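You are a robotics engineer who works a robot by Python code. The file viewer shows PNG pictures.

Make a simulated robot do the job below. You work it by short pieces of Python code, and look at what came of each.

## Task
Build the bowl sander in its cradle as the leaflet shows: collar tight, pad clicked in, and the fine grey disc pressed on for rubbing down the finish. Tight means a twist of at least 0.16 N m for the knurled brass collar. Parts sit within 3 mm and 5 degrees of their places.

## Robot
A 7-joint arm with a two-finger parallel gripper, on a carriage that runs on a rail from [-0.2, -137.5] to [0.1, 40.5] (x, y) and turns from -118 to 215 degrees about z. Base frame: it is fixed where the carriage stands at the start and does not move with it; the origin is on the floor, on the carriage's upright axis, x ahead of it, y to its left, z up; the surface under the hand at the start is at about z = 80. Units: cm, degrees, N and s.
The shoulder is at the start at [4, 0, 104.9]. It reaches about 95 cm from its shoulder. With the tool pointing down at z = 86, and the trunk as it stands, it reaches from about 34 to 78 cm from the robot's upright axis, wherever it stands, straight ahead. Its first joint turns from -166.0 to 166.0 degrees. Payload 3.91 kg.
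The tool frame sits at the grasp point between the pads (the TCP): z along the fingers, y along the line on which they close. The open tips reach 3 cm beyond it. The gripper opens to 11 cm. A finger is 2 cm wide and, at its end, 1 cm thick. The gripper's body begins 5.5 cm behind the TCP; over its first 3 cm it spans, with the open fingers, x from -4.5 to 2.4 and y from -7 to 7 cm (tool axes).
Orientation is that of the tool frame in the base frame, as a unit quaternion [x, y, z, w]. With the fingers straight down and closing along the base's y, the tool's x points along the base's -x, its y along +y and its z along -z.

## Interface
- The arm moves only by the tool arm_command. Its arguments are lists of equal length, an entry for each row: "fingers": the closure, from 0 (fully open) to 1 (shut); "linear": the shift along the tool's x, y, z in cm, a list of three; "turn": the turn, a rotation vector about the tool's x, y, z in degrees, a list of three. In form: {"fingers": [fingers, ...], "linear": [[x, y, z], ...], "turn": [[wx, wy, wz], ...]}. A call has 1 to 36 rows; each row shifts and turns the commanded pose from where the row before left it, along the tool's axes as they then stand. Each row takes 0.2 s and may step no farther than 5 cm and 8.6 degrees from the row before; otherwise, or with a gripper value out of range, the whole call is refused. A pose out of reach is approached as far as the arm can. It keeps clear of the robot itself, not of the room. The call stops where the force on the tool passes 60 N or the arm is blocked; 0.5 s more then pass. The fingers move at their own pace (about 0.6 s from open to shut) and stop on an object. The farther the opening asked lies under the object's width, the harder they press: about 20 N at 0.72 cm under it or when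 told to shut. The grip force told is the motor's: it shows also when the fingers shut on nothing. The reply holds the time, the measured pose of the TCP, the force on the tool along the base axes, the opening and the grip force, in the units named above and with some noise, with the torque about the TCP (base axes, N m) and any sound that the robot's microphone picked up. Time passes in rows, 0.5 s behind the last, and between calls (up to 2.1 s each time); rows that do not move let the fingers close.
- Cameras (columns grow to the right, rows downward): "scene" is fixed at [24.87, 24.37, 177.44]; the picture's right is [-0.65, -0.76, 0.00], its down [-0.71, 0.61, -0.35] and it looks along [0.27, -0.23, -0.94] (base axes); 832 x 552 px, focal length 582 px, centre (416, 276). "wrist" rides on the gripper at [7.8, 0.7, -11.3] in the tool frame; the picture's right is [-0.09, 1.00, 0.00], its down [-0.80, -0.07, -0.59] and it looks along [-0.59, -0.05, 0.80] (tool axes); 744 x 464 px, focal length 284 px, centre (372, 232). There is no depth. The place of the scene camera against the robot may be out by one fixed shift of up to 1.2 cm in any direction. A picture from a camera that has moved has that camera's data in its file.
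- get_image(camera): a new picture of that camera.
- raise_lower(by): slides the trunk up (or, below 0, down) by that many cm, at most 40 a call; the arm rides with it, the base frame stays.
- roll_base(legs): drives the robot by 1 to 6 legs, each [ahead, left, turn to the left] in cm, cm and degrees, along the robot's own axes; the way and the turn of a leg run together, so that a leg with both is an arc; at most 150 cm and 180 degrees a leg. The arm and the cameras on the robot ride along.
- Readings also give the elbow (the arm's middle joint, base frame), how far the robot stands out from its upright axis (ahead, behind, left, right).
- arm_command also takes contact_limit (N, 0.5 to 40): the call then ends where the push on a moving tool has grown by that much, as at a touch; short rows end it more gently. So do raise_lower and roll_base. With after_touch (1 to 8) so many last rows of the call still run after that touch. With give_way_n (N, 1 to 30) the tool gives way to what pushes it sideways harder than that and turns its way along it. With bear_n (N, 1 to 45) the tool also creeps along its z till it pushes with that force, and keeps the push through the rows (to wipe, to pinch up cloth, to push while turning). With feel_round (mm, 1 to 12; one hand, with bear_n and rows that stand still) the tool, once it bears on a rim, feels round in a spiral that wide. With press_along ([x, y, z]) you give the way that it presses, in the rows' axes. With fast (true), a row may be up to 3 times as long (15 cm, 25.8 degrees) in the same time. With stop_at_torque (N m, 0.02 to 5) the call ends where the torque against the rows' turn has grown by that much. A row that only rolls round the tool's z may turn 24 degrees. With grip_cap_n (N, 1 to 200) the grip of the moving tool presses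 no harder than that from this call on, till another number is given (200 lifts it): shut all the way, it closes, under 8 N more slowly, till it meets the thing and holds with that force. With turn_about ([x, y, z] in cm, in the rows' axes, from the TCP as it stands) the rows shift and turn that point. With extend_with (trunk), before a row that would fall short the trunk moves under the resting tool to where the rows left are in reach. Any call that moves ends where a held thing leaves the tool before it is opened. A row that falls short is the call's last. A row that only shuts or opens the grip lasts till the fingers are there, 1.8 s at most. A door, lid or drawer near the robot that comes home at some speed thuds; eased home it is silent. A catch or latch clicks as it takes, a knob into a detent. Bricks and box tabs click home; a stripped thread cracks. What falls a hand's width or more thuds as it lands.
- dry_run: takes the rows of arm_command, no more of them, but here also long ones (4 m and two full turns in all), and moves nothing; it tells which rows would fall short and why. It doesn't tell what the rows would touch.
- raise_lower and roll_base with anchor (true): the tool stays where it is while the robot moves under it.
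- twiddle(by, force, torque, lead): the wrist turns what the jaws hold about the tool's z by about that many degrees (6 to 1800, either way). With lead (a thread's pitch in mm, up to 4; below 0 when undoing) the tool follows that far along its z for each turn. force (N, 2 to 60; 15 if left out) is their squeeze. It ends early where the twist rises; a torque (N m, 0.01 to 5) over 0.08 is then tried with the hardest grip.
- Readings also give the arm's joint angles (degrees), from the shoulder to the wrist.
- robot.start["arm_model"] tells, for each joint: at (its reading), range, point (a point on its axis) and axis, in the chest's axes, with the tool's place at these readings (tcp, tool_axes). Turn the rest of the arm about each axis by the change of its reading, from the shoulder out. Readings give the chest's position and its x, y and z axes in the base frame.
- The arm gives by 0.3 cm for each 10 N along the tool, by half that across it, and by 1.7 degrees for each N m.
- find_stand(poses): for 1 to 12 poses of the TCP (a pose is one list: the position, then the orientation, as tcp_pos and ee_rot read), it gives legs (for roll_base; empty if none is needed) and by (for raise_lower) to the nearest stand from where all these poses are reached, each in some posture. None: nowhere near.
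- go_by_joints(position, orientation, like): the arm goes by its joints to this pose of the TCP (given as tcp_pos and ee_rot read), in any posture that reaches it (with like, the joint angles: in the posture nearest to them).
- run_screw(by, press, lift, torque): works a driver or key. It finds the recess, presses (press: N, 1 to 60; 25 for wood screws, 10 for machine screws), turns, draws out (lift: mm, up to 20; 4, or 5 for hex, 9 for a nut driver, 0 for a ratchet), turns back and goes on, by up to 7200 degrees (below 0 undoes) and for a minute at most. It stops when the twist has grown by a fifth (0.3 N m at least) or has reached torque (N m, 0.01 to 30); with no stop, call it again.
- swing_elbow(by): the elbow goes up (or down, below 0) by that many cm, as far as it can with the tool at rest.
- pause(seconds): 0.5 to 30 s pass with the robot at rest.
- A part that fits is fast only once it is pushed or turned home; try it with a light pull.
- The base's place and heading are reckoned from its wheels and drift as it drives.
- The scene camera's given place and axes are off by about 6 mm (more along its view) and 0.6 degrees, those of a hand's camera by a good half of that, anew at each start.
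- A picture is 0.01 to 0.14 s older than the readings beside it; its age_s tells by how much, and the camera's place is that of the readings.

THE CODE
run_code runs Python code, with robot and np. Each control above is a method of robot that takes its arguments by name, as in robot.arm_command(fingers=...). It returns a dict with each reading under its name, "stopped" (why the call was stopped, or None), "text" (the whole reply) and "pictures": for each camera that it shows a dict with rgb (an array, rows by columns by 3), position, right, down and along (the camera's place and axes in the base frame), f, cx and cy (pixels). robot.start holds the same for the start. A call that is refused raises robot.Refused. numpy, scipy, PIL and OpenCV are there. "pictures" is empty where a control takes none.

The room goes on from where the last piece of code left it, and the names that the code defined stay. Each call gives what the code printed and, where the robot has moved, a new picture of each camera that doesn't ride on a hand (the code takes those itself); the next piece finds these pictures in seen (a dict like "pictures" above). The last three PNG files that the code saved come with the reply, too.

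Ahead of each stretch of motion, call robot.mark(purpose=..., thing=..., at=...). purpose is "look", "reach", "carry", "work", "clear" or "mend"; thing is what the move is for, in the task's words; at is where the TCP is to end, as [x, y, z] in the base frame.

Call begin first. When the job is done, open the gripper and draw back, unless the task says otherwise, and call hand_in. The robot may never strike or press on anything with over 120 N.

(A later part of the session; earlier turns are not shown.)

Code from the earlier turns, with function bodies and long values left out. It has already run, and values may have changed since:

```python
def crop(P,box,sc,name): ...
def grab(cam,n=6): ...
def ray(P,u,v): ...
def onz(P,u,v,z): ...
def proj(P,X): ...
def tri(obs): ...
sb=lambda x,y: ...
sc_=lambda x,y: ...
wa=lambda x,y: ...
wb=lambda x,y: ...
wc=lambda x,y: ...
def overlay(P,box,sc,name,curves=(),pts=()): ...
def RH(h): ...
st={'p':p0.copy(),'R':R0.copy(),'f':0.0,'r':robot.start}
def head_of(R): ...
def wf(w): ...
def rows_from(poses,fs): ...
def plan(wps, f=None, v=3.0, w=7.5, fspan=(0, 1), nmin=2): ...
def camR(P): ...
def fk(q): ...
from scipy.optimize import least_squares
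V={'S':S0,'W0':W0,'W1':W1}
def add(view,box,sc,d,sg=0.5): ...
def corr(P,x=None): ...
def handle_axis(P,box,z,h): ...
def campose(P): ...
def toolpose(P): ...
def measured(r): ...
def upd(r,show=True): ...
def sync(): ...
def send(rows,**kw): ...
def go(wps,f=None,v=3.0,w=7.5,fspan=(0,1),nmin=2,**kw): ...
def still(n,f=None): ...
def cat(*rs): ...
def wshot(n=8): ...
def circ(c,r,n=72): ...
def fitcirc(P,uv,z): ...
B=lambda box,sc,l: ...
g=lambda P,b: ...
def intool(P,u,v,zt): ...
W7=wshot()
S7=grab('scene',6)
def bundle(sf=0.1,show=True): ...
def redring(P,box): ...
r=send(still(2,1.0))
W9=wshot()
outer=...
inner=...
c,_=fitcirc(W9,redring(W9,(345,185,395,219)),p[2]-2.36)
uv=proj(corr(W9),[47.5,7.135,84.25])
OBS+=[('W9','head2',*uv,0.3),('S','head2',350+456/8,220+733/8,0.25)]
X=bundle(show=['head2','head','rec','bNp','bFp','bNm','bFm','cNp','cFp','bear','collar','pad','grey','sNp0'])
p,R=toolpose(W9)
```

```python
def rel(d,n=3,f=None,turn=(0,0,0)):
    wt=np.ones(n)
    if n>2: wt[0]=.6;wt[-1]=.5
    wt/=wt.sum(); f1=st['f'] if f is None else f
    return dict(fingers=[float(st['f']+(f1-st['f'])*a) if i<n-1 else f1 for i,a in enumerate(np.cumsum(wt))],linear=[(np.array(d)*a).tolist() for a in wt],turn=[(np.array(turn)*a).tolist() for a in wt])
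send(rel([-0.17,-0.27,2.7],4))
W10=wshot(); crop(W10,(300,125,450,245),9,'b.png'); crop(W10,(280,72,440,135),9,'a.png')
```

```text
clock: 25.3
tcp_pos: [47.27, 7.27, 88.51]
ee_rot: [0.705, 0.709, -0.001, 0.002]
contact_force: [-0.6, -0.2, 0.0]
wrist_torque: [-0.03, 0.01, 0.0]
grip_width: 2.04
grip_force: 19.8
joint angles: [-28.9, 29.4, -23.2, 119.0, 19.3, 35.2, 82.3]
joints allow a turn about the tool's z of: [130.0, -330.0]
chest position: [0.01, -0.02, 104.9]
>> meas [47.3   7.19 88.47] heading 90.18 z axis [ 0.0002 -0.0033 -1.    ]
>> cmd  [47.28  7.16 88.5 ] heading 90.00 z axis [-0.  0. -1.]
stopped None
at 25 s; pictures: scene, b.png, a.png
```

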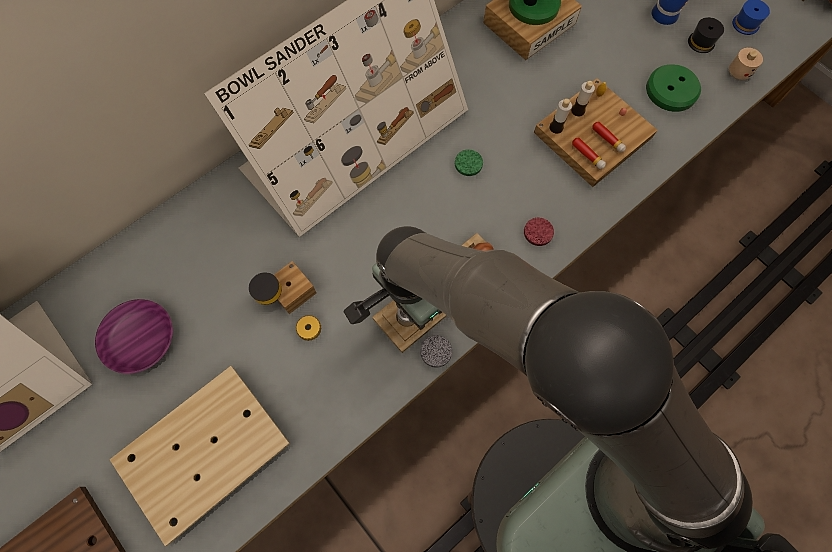

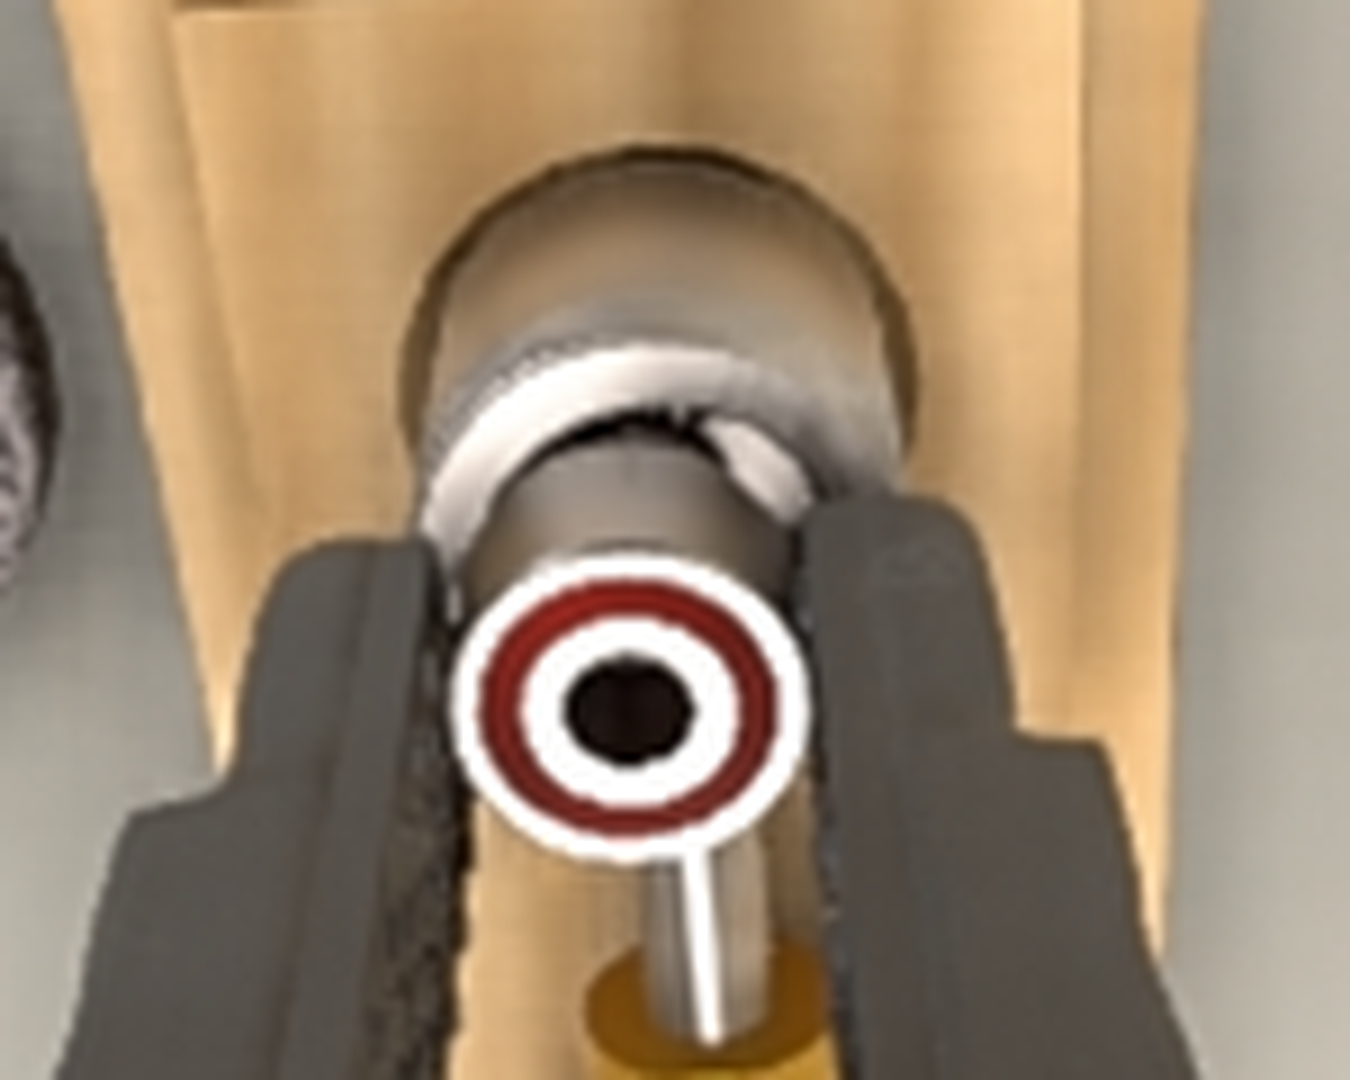

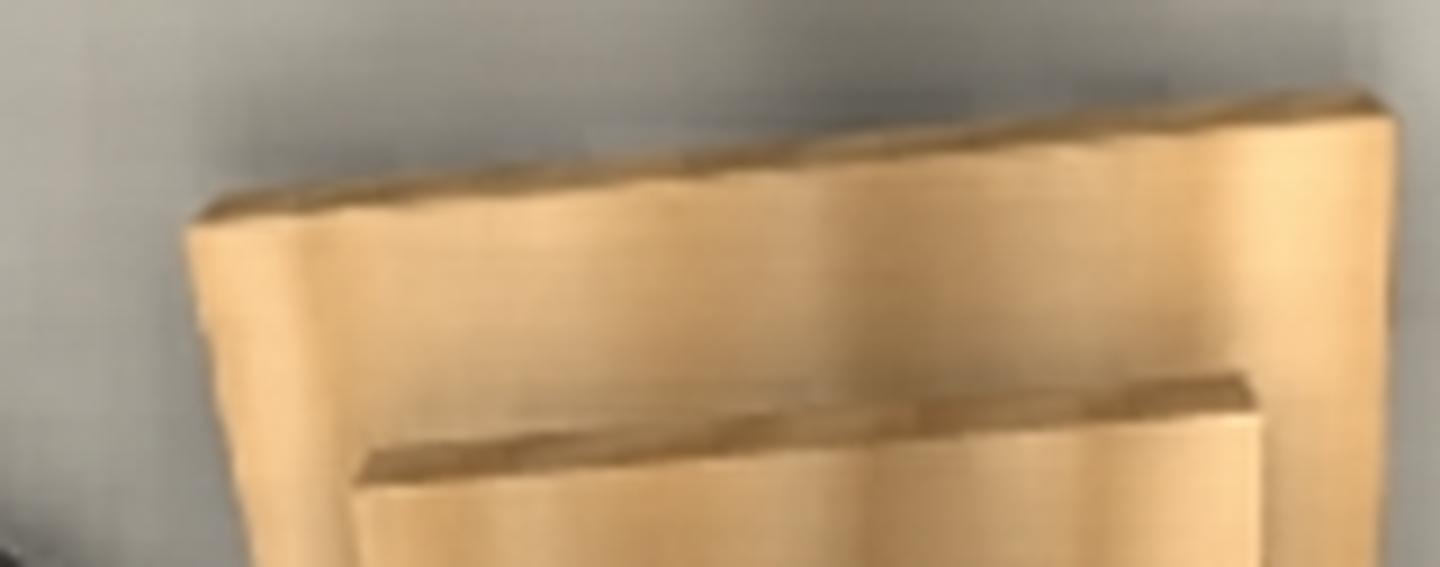

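```python
V['W10']=W10
add('W10',(280,72),9,dict(cNp=(184,229),cFp=(1398,114),bNp=(351,487),bFp=(1263,411)),0.4)
X=bundle(show=['head2','bNp','bFp','cNp','cFp'])
p,R=toolpose(W10)
def fitcirc_r(P,uv,z,r,c0):
    C=corr(P);Q=np.array([onz(C,u,v,z)[:2] for u,v in uv])
    s=least_squares(lambda c:np.linalg.norm(Q-c,axis=1)-r,c0); return s.x,np.std(s.fun)
o10=B((300,125),9,[(420,520),(455,452),(520,385),(590,354),(660,343),(730,353),(790,381),(845,428),(882,485)])
for z in(84.3,84.38,84.46):
    c9,_=fitcirc(W9,outer,z); c,e=fitcirc_r(W10,o10,z,c9[2],[47.5,7.3]); print(z,c9,c,e,R.T@(np.r_[c,z]-p))
```

```text
cal [-0.13  0.13  0.55  0.03  0.16 -0.1   0.52 -0.08 -0.59  0.17  0.29  0.28  0.02  0.01  0.92  3.  ]
sd  [0.04 0.04 0.05 0.11 0.14 0.11 0.6  0.49 0.32 0.27 0.36 0.15 0.1  0.1  0.02 0.01]
cost 22.41376694946532 264
{'W0': array([ 0.02, -0.01, -0.01, -0.04,  0.01, -0.01]), 'W1': array([-0.03, -0.  ,  0.01,  0.  ,  0.02,  0.03]), 'W2': array([-0.02, -0.05,  0.01,  0.01, -0.  ,  0.03]), 'W4': array([-0.09, -0.04, -0.03, -0.01, -0.  , -0.02]), 'W5': array([ 0.08,  0.06, -0.  ,  0.01, -0.01, -0.01]), 'W7': array([-0.04, -0.04,  0.09, -0.02, -0.02, -0.  ]), 'W9': array([ 0.03,  0.03, -0.02,  0.  , -0.01, -0.01]), 'W10': array([ 0.05,  0.07, -0.  ,  0.01, -0.01,  0.  ])}
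bFp [50.52 10.37 81.98] [0.04 0.05 0.07] [('W2', [0.2, -0.1]), ('S', [-0.2, -0.6]), ('W4', [0.1, -0.4]), ('W9', [0.2, 0.0]), ('W10', [0.0, -0.1])]
bNp [44.55 10.34 81.9 ] [0.05 0.05 0.11] [('S', [-0.1, 0.1]), ('W0', [0.2, -0.5]), ('W9', [0.0, -0.1]), ('W10', [0.1, 0.1])]
cFp [51.48 11.85 80.99] [0.04 0.05 0.07] [('S', [0.0, -0.5]), ('W0', [-0.3, -0.1]), ('W1', [0.1, -0.3]), ('W2', [0.1, 0.2]), ('W4', [-0.1, 0.1]), ('W9', [-0.1, 0.0]), ('W10', [0.0, -0.0])]
cNp [43.59 11.83 80.99] [0.05 0.05 0.08] [('S', [-0.4, -0.6]), ('W0', [0.2, -0.1]), ('W1', [0.1, 0.1]), ('W2', [-0.0, -0.2]), ('W9', [0.1, 0.1]), ('W10', [-0.1, -0.1])]
head2 [47.54  7.3  84.49] [0.04 0.08 0.16] [('W9', [-0.1, -0.1]), ('S', [0.0, -0.2])]
84.3 [47.53  7.18  1.64] [47.5   7.12] 0.030282123206917325 [-0.12  0.15  4.16]
84.38 [47.54  7.21  1.64] [47.5   7.16] 0.03048250249303564 [-0.08  0.15  4.08]
84.46 [47.54  7.25  1.63] [47.51  7.2 ] 0.0306829924607685 [-0.04  0.16  4.  ]
at 25 s; pictures: none, as the robot has not moved
```

```python
send(cat(rel([-0.03,0.18,0.15],2),rel([0,0,1.15],8)),contact_limit=5)
W11=wshot(); crop(W11,(300,125,450,245),9,'b.png')
```

```text
clock: 26.8
tcp_pos: [47.46, 7.32, 88.38]
ee_rot: [0.705, 0.709, -0.001, 0.001]
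contact_force: [0.4, 0.0, 0.6]
wrist_torque: [0.03, -0.05, 0.04]
grip_width: 2.04
grip_force: 20.1
joint angles: [-28.7, 29.8, -23.0, 118.8, 19.5, 35.0, 82.0]
joints allow a turn about the tool's z of: [130.0, -330.0]
chest position: [0.02, -0.02, 104.89]
stopped in row 5: the force on the tool changed by as much as was asked; the commanded pose now lies on the row's line, as far along as the tool got
>> meas [47.45  7.22 88.26] heading 90.30 z axis [-0.     -0.0028 -1.    ]
>> cmd  [47.46  7.13 87.2 ] heading 90.00 z axis [-0.  0. -1.]
stopped stopped in row 5: the force on the tool changed by as much as was asked; the commanded pose now lies on the row's line, as far along as the tool got
at 27 s; pictures: scene, b.png
```

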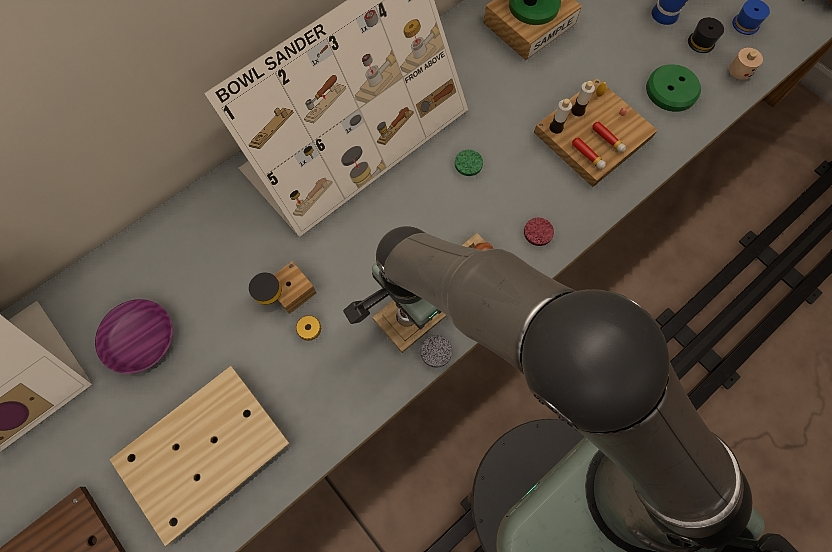

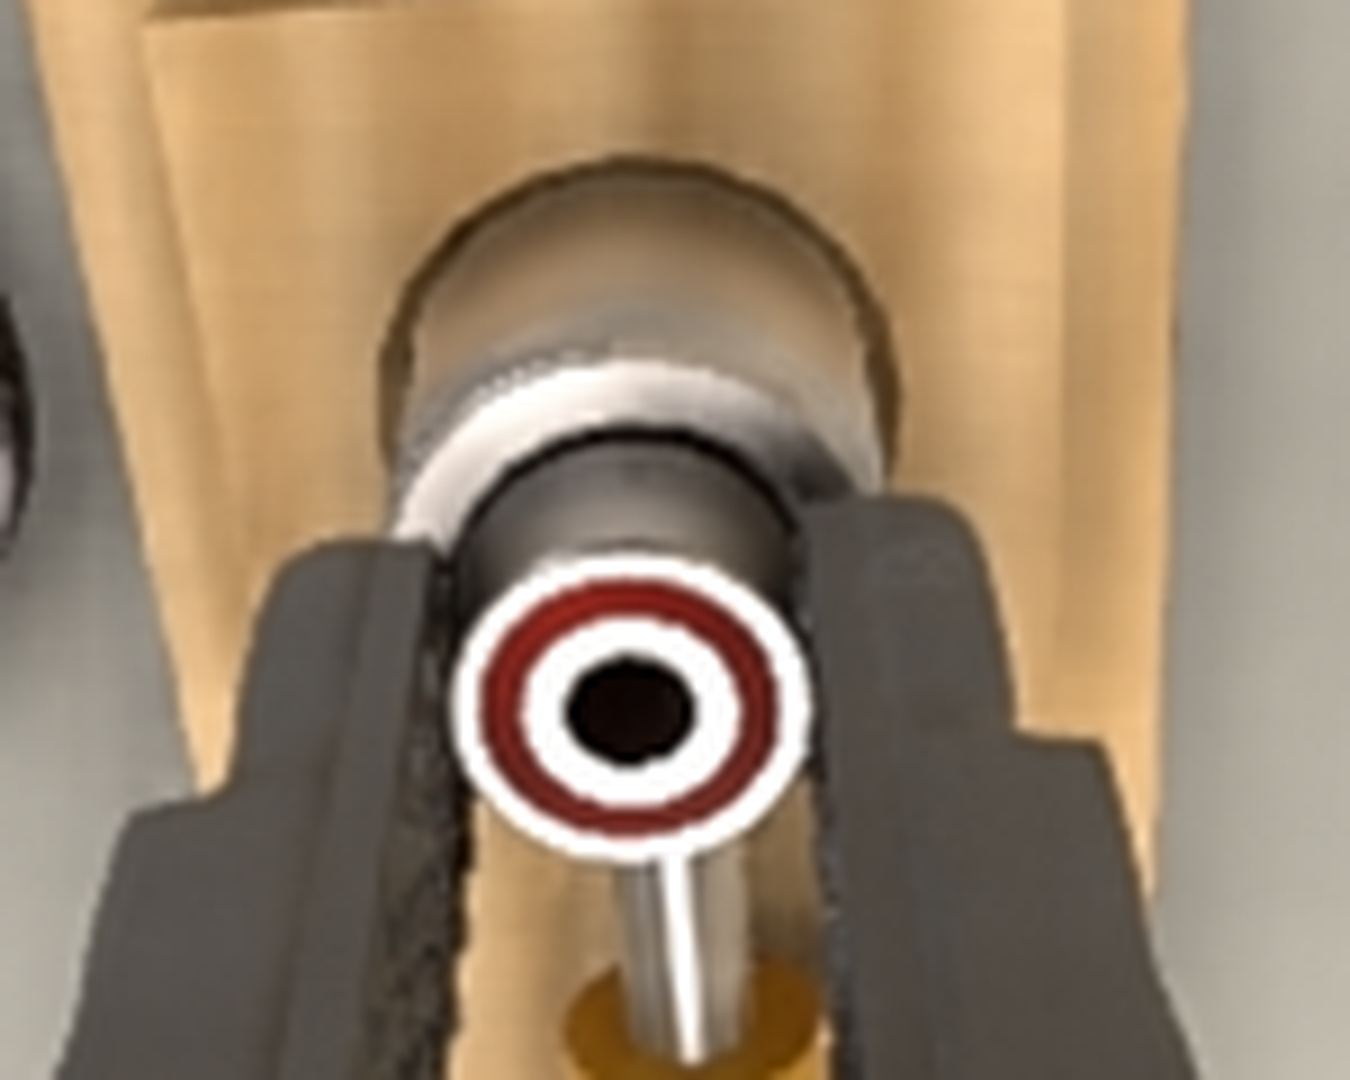

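```python
p,R=toolpose(W11)
o11=B((300,125),9,[(395,530),(432,465),(500,400),(565,370),(640,360),(710,372),(775,402),(825,448)])
i11=B((300,125),9,[(450,538),(490,483),(560,438),(640,424),(710,438),(765,478),(800,518)])
for zt in(3.56,3.66,3.76,3.86):
    z=p[2]-zt
    c,e=fitcirc_r(W11,o11,z,1.61,[47.5,7.3]); c2,e2=fitcirc_r(W11,i11,z,1.19,[47.5,7.3]); c3,e3=fitcirc(W11,i11,z); print(zt,R.T@(np.r_[c,z]-p),e,R.T@(np.r_[c2,z]-p),e2,c3)
Wg=corr(W11); Wg['rgb']=(255*(W11['rgb']/255.)**0.55).astype(np.uint8)
crop(Wg,(335,155,410,225),16,'a.png')
overlay(Wg,(335,155,410,225),16,'b.png',[circ([0.01,-0.02,z],1.1)@R.T+p for z in(2.36,3.56)])
p9,R9=toolpose(W9)
overlay(corr(W9),(335,145,410,225),16,'c.png',[circ([0.01,-0.02,z],1.1)@R9.T+p9 for z in(2.36,3.56,3.76)])
```

```text
3.56 [0.07 0.03 3.56] 0.025708049736137696 [ 0.11 -0.01  3.56] 0.010643281306204618 [47.44  7.32  1.19]
3.66 [0.03 0.03 3.66] 0.023775496319936085 [ 0.07 -0.01  3.66] 0.010829633425365002 [47.44  7.27  1.2 ]
3.76 [-0.01  0.02  3.76] 0.02188830939296585 [ 0.02 -0.02  3.76] 0.011498248514472396 [47.43  7.21  1.2 ]
3.86 [-0.05  0.01  3.86] 0.020071803156146945 [-0.02 -0.02  3.86] 0.01258871464611354 [47.42  7.16  1.21]
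at 27 s; pictures: a.png, b.png, c.png
```

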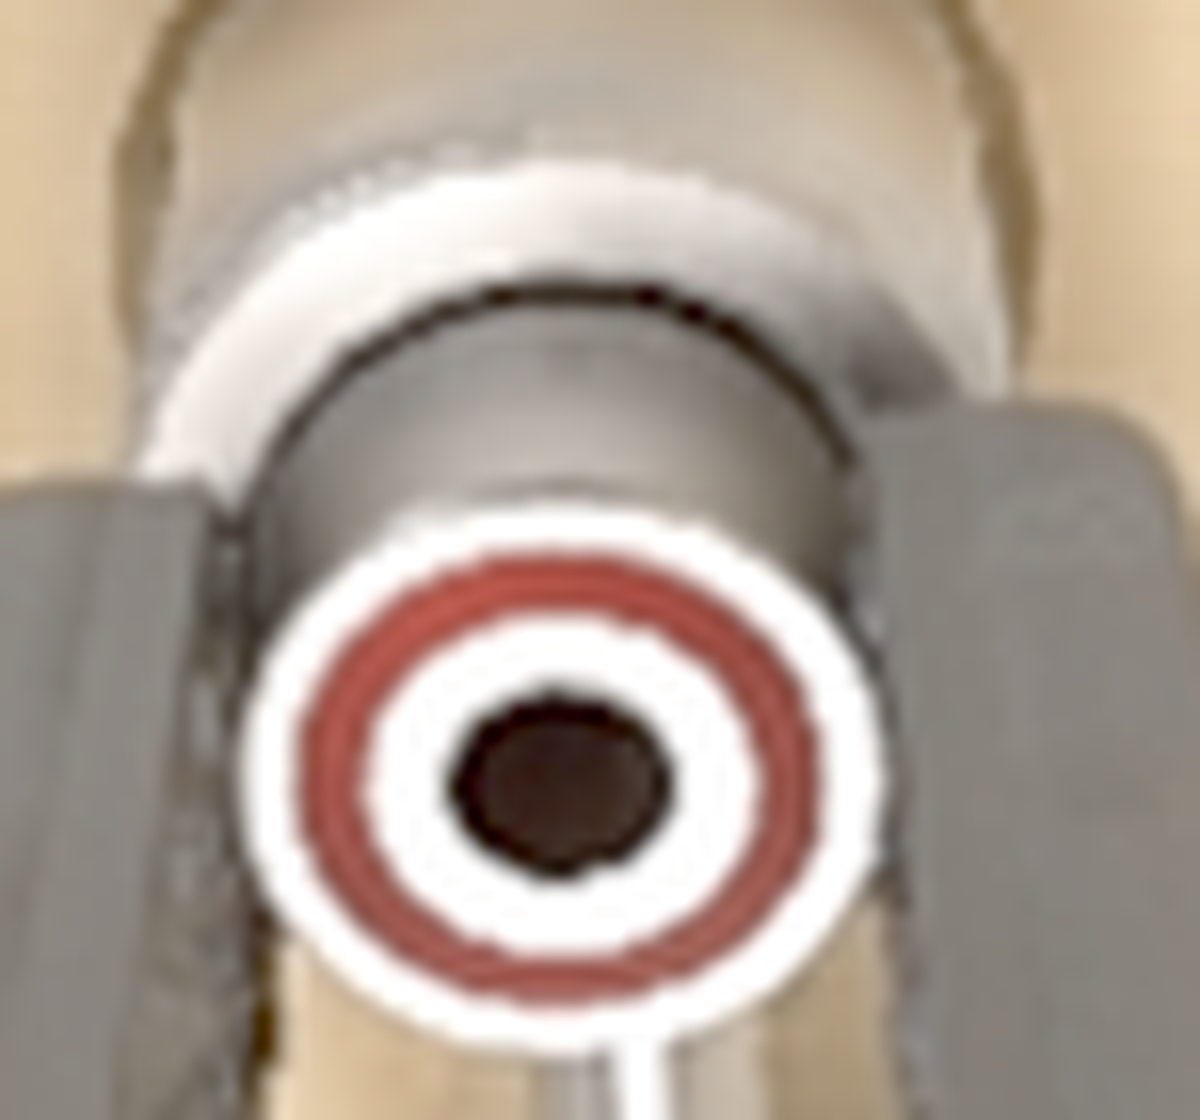

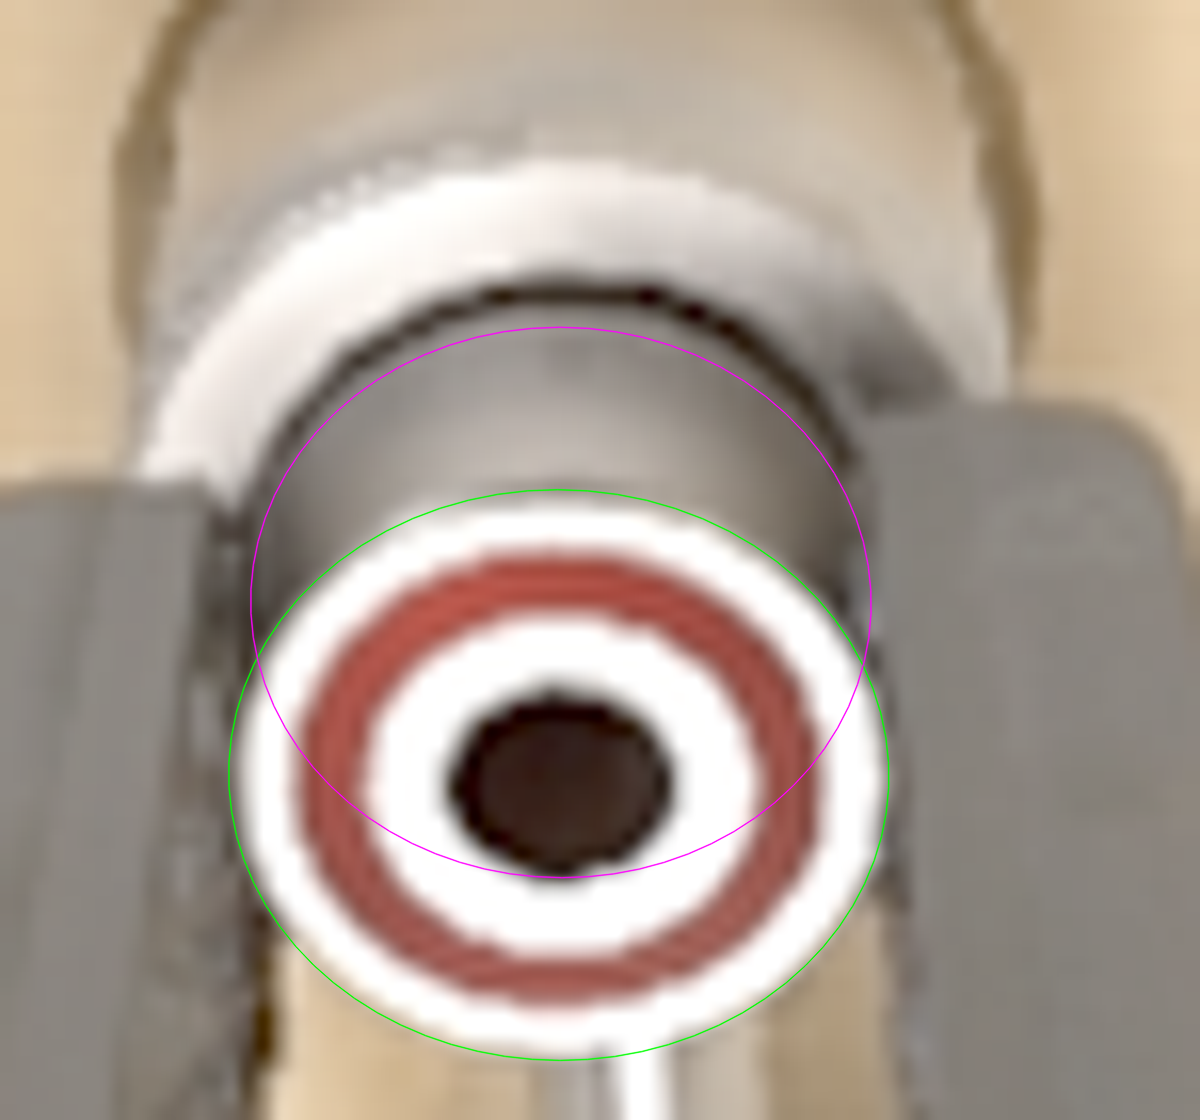

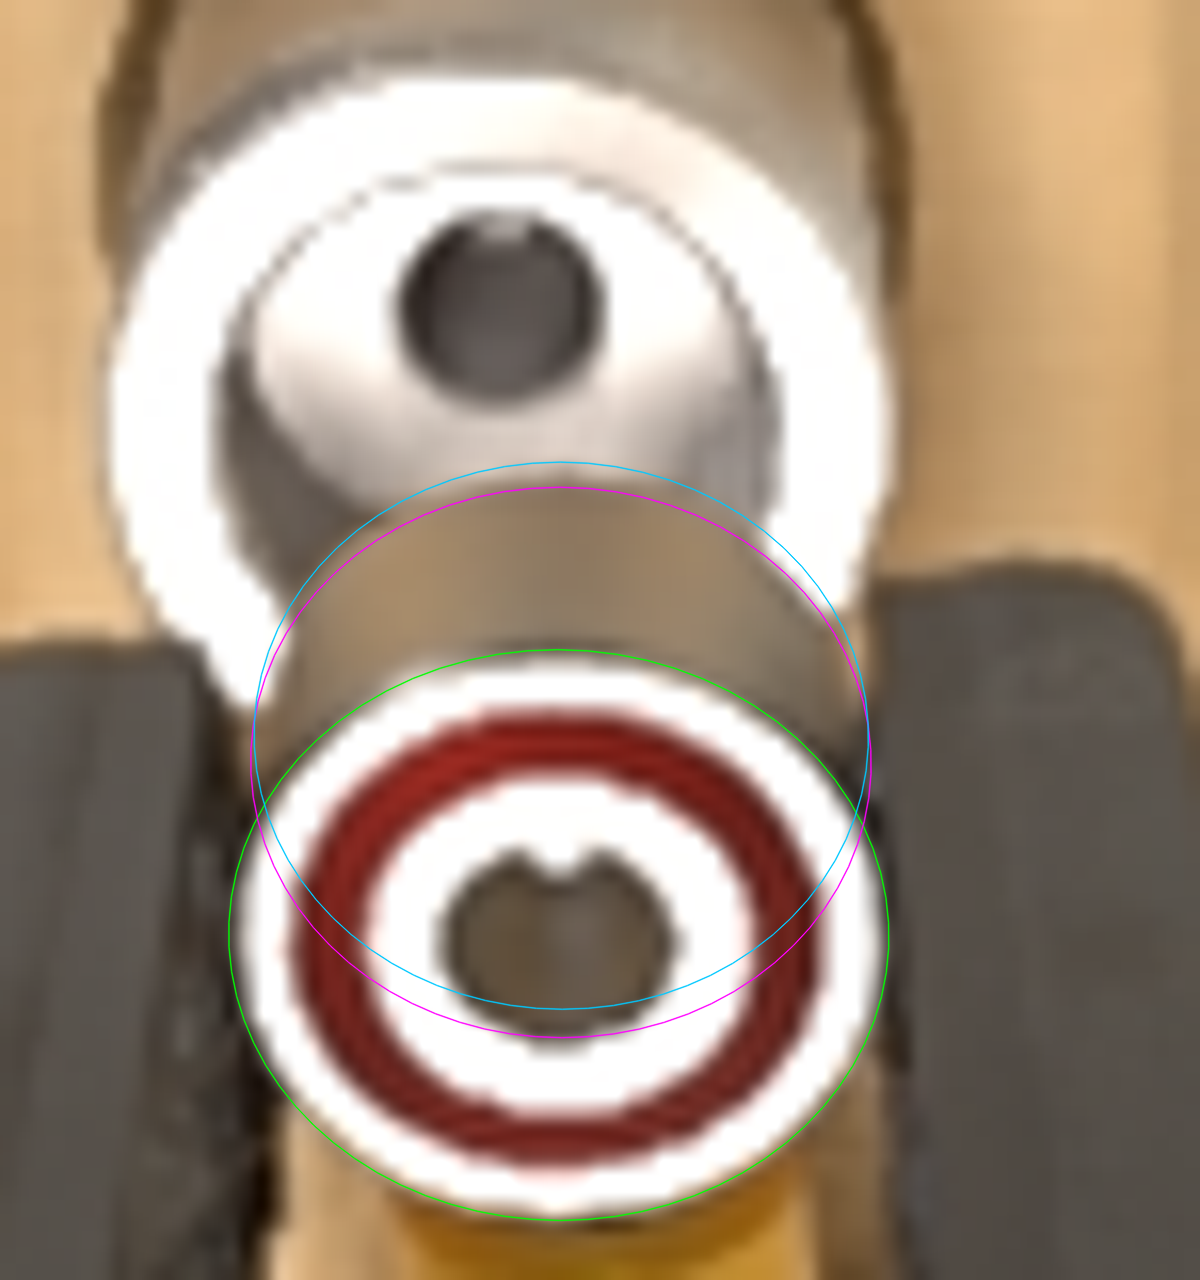

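```python
robot.mark(purpose='work',thing='press the bearing into the head',at=[47.46,7.24,87.4])
send(still(3),bear_n=10,feel_round=2)
W12=wshot(); crop(W12,(300,125,450,245),9,'b.png')
```

```text
clock: 44.1
tcp_pos: [47.67, 7.36, 87.77]
ee_rot: [0.701, 0.713, 0.001, -0.002]
contact_force: [-0.1, 3.0, 7.9]
mean force: [-0.64, 1.38, 7.52]
wrist_torque: [0.01, -0.05, 0.03]
grip_width: 2.04
grip_force: 20.0
joint angles: [-27.8, 30.4, -22.1, 118.5, 20.1, 34.7, 80.7]
joints allow a turn about the tool's z of: [130.0, -330.0]
the tool went since the first touch: [0.11, 0.02, 0.01]
chest position: [-0.0, -0.02, 104.89]
>> meas [47.63  7.3  87.78] heading 91.02 z axis [-0.0018  0.0049 -1.    ]
>> cmd  [47.45  7.22 88.26] heading 90.30 z axis [-0.     -0.0028 -1.    ]
stopped None
at 44 s; pictures: scene, b.png
```

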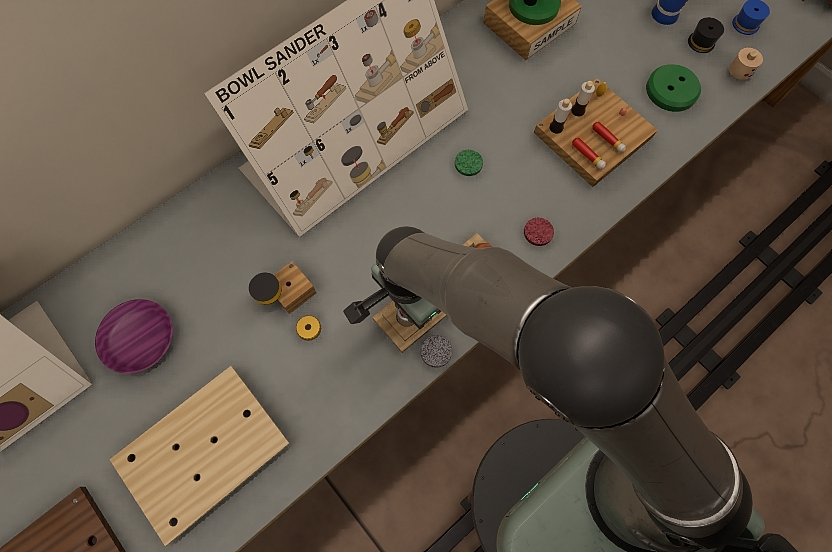

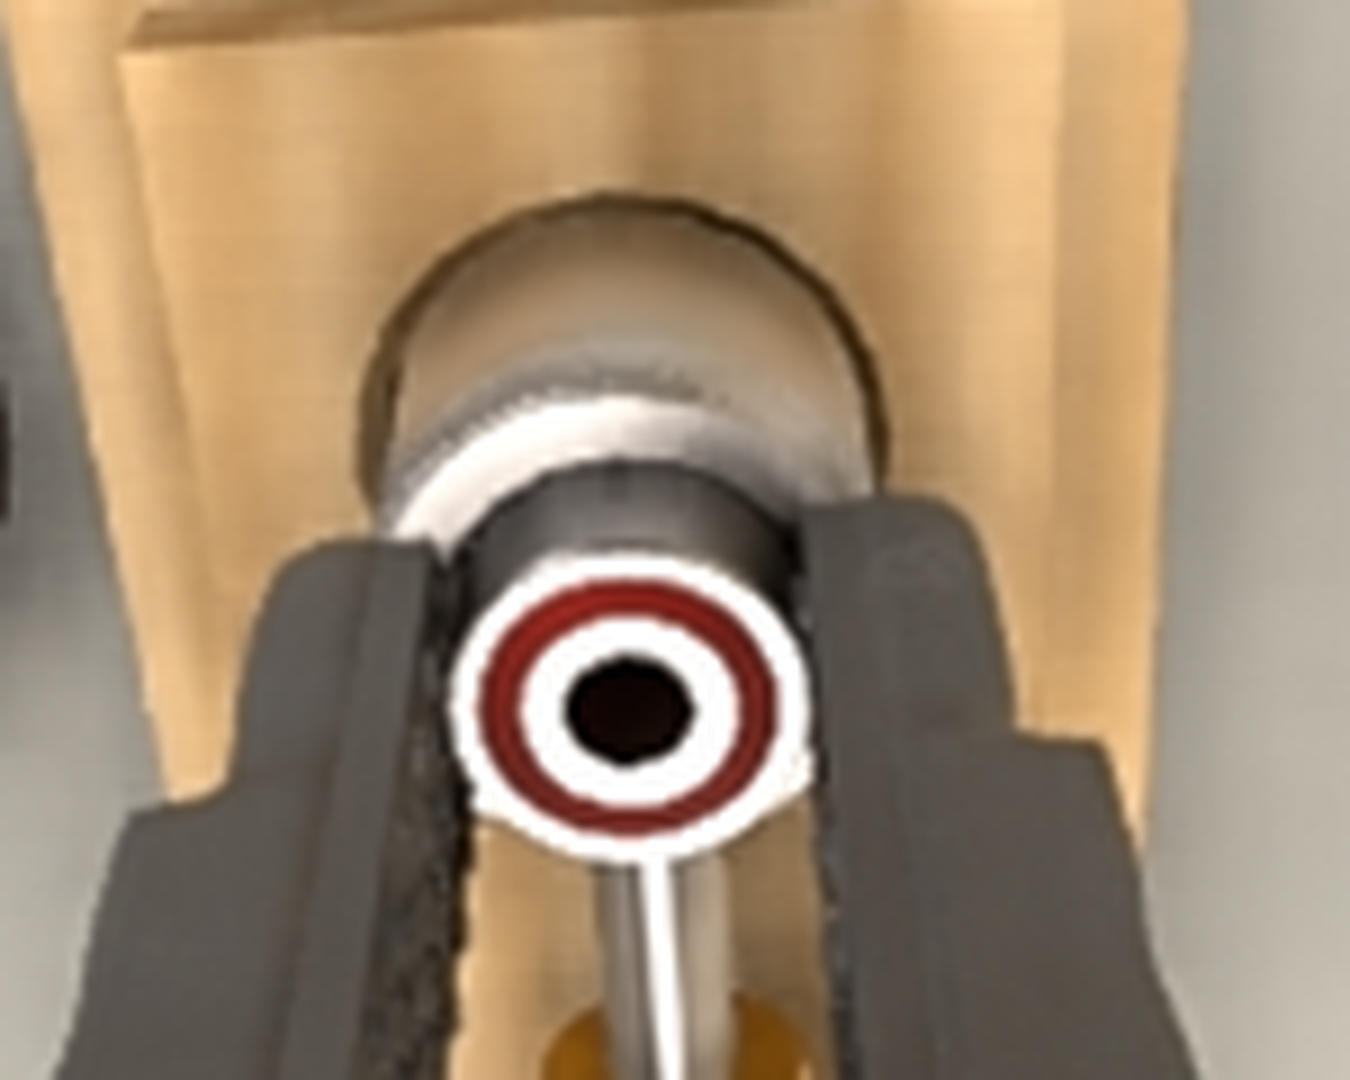

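```python
robot.mark(purpose='clear',thing='bearing',at=[47.55,7.27,88.0])
send(dict(fingers=[1,wf(2.6),wf(3.2),wf(3.2)],linear=[[-0.03,-0.07,-0.22],[0,0,-0.05],[0,0,-0.15],[0,0,0]],turn=[[0,0,0]]*4))
W13=wshot(); crop(W13,(300,125,450,245),9,'b.png')
```

```text
clock: 45.0
tcp_pos: [47.68, 7.16, 88.25]
ee_rot: [0.708, 0.706, -0.001, -0.003]
contact_force: [0.5, -0.3, 0.7]
wrist_torque: [0.01, 0.04, -0.04]
grip_width: 3.17
grip_force: 0.0
joint angles: [-28.1, 30.1, -22.7, 118.5, 20.1, 35.2, 81.9]
joints allow a turn about the tool's z of: [130.0, -330.0]
chest position: [0.01, -0.02, 104.89]
>> meas [47.61  7.12 88.13] heading 89.67 z axis [-0.004   0.0039 -1.    ]
>> cmd  [47.56  7.27 88.2 ] heading 91.02 z axis [-0.0018  0.0049 -1.    ]
stopped None
at 45 s; pictures: scene, b.png
```

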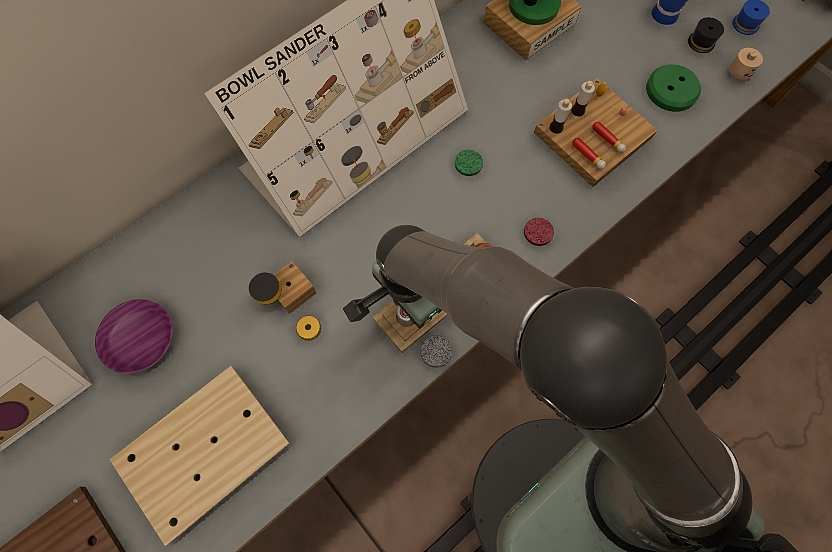

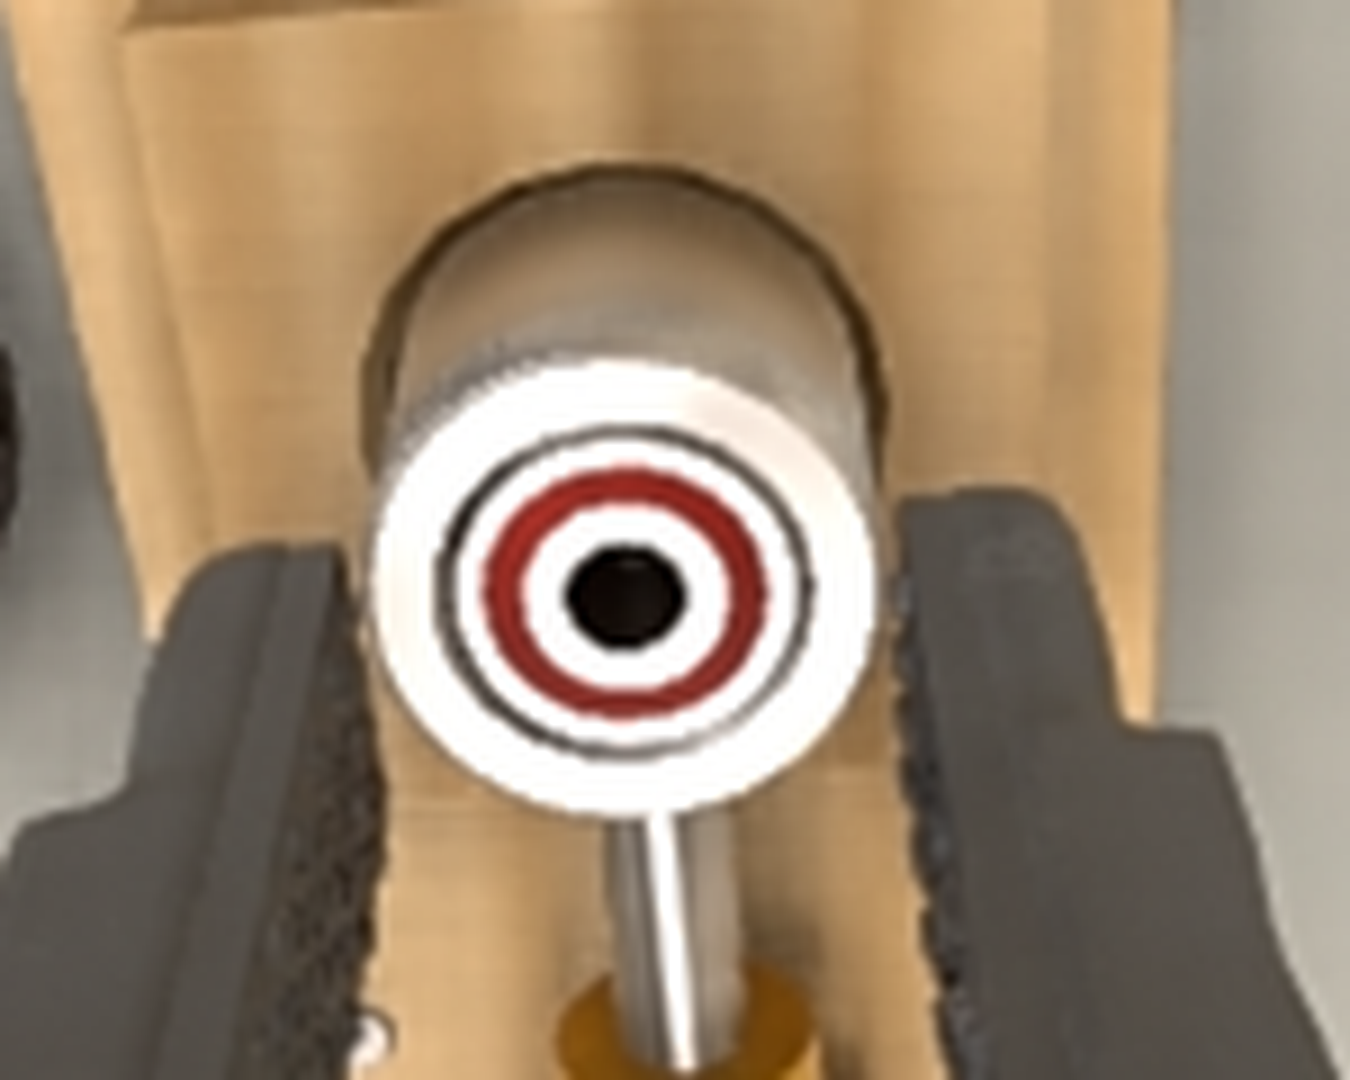

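```python
p,R=toolpose(W13)
o13=B((300,125),9,[(370,590),(624,357),(878,588),(624,818),(445,425),(803,425),(447,750),(803,750)])
for z in(84.4,84.5): print(fitcirc(W13,o13,z),fitcirc(W13,redring(W13,(345,172,395,210)),z)[0])
print('collar',fitcirc(W7,B((445,170),12,[(866,480),(825,370),(740,290),(600,252),(450,268),(300,345),(185,470),(160,640),(260,815),(430,850),(600,810),(760,700)]),80.95))
crop(W13,(335,150,405,185),18,'c.png')
sync()
robot.mark(purpose='reach',thing='knurled brass collar',at=[57.2,21.28,83.6])
rows=plan([(48.2,8.2,90.5,96),(53,15,91,140),(57.1,21.1,88.3,178),(57.2,21.28,86.3,180)],f=wf(5.8),v=2.5,w=8.0)
print(robot.dry_run(**rows)['text']); send(rows)
W14=wshot(); crop(W14,(0,0,744,464),2,'a.png'); crop(W14,(290,125,460,285),7,'b.png')
```

```text
(array([47.54,  7.16,  1.62]), np.float64(0.010759202228776531)) [47.55  7.18  0.78]
(array([47.54,  7.21,  1.61]), np.float64(0.01068483574308646)) [47.55  7.23  0.77]
collar (array([57.15, 21.32,  2.08]), np.float64(0.04335856616496948))
every row is in reach
clock: 48.3
tcp_pos: [56.87, 21.28, 86.2]
ee_rot: [-0.003, 1.0, -0.003, 0.001]
contact_force: [-0.1, 0.5, 0.8]
wrist_torque: [0.0, 0.0, -0.02]
grip_width: 5.7
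grip_force: 0.0
joint angles: [-22.8, 43.7, -1.1, 91.7, 0.4, 44.4, 21.4]
joints allow a turn about the tool's z of: [190.0, -230.0]
chest position: [-0.0, -0.02, 104.9]
>> meas [56.91 21.24 86.26] heading 180.32 z axis [ 0.0053 -0.0064 -1.    ]
>> cmd  [57.2  21.28 86.3 ] heading 180.00 z axis [ 0.  0. -1.]
stopped None
at 48 s; pictures: scene, c.png, a.png, b.png
```

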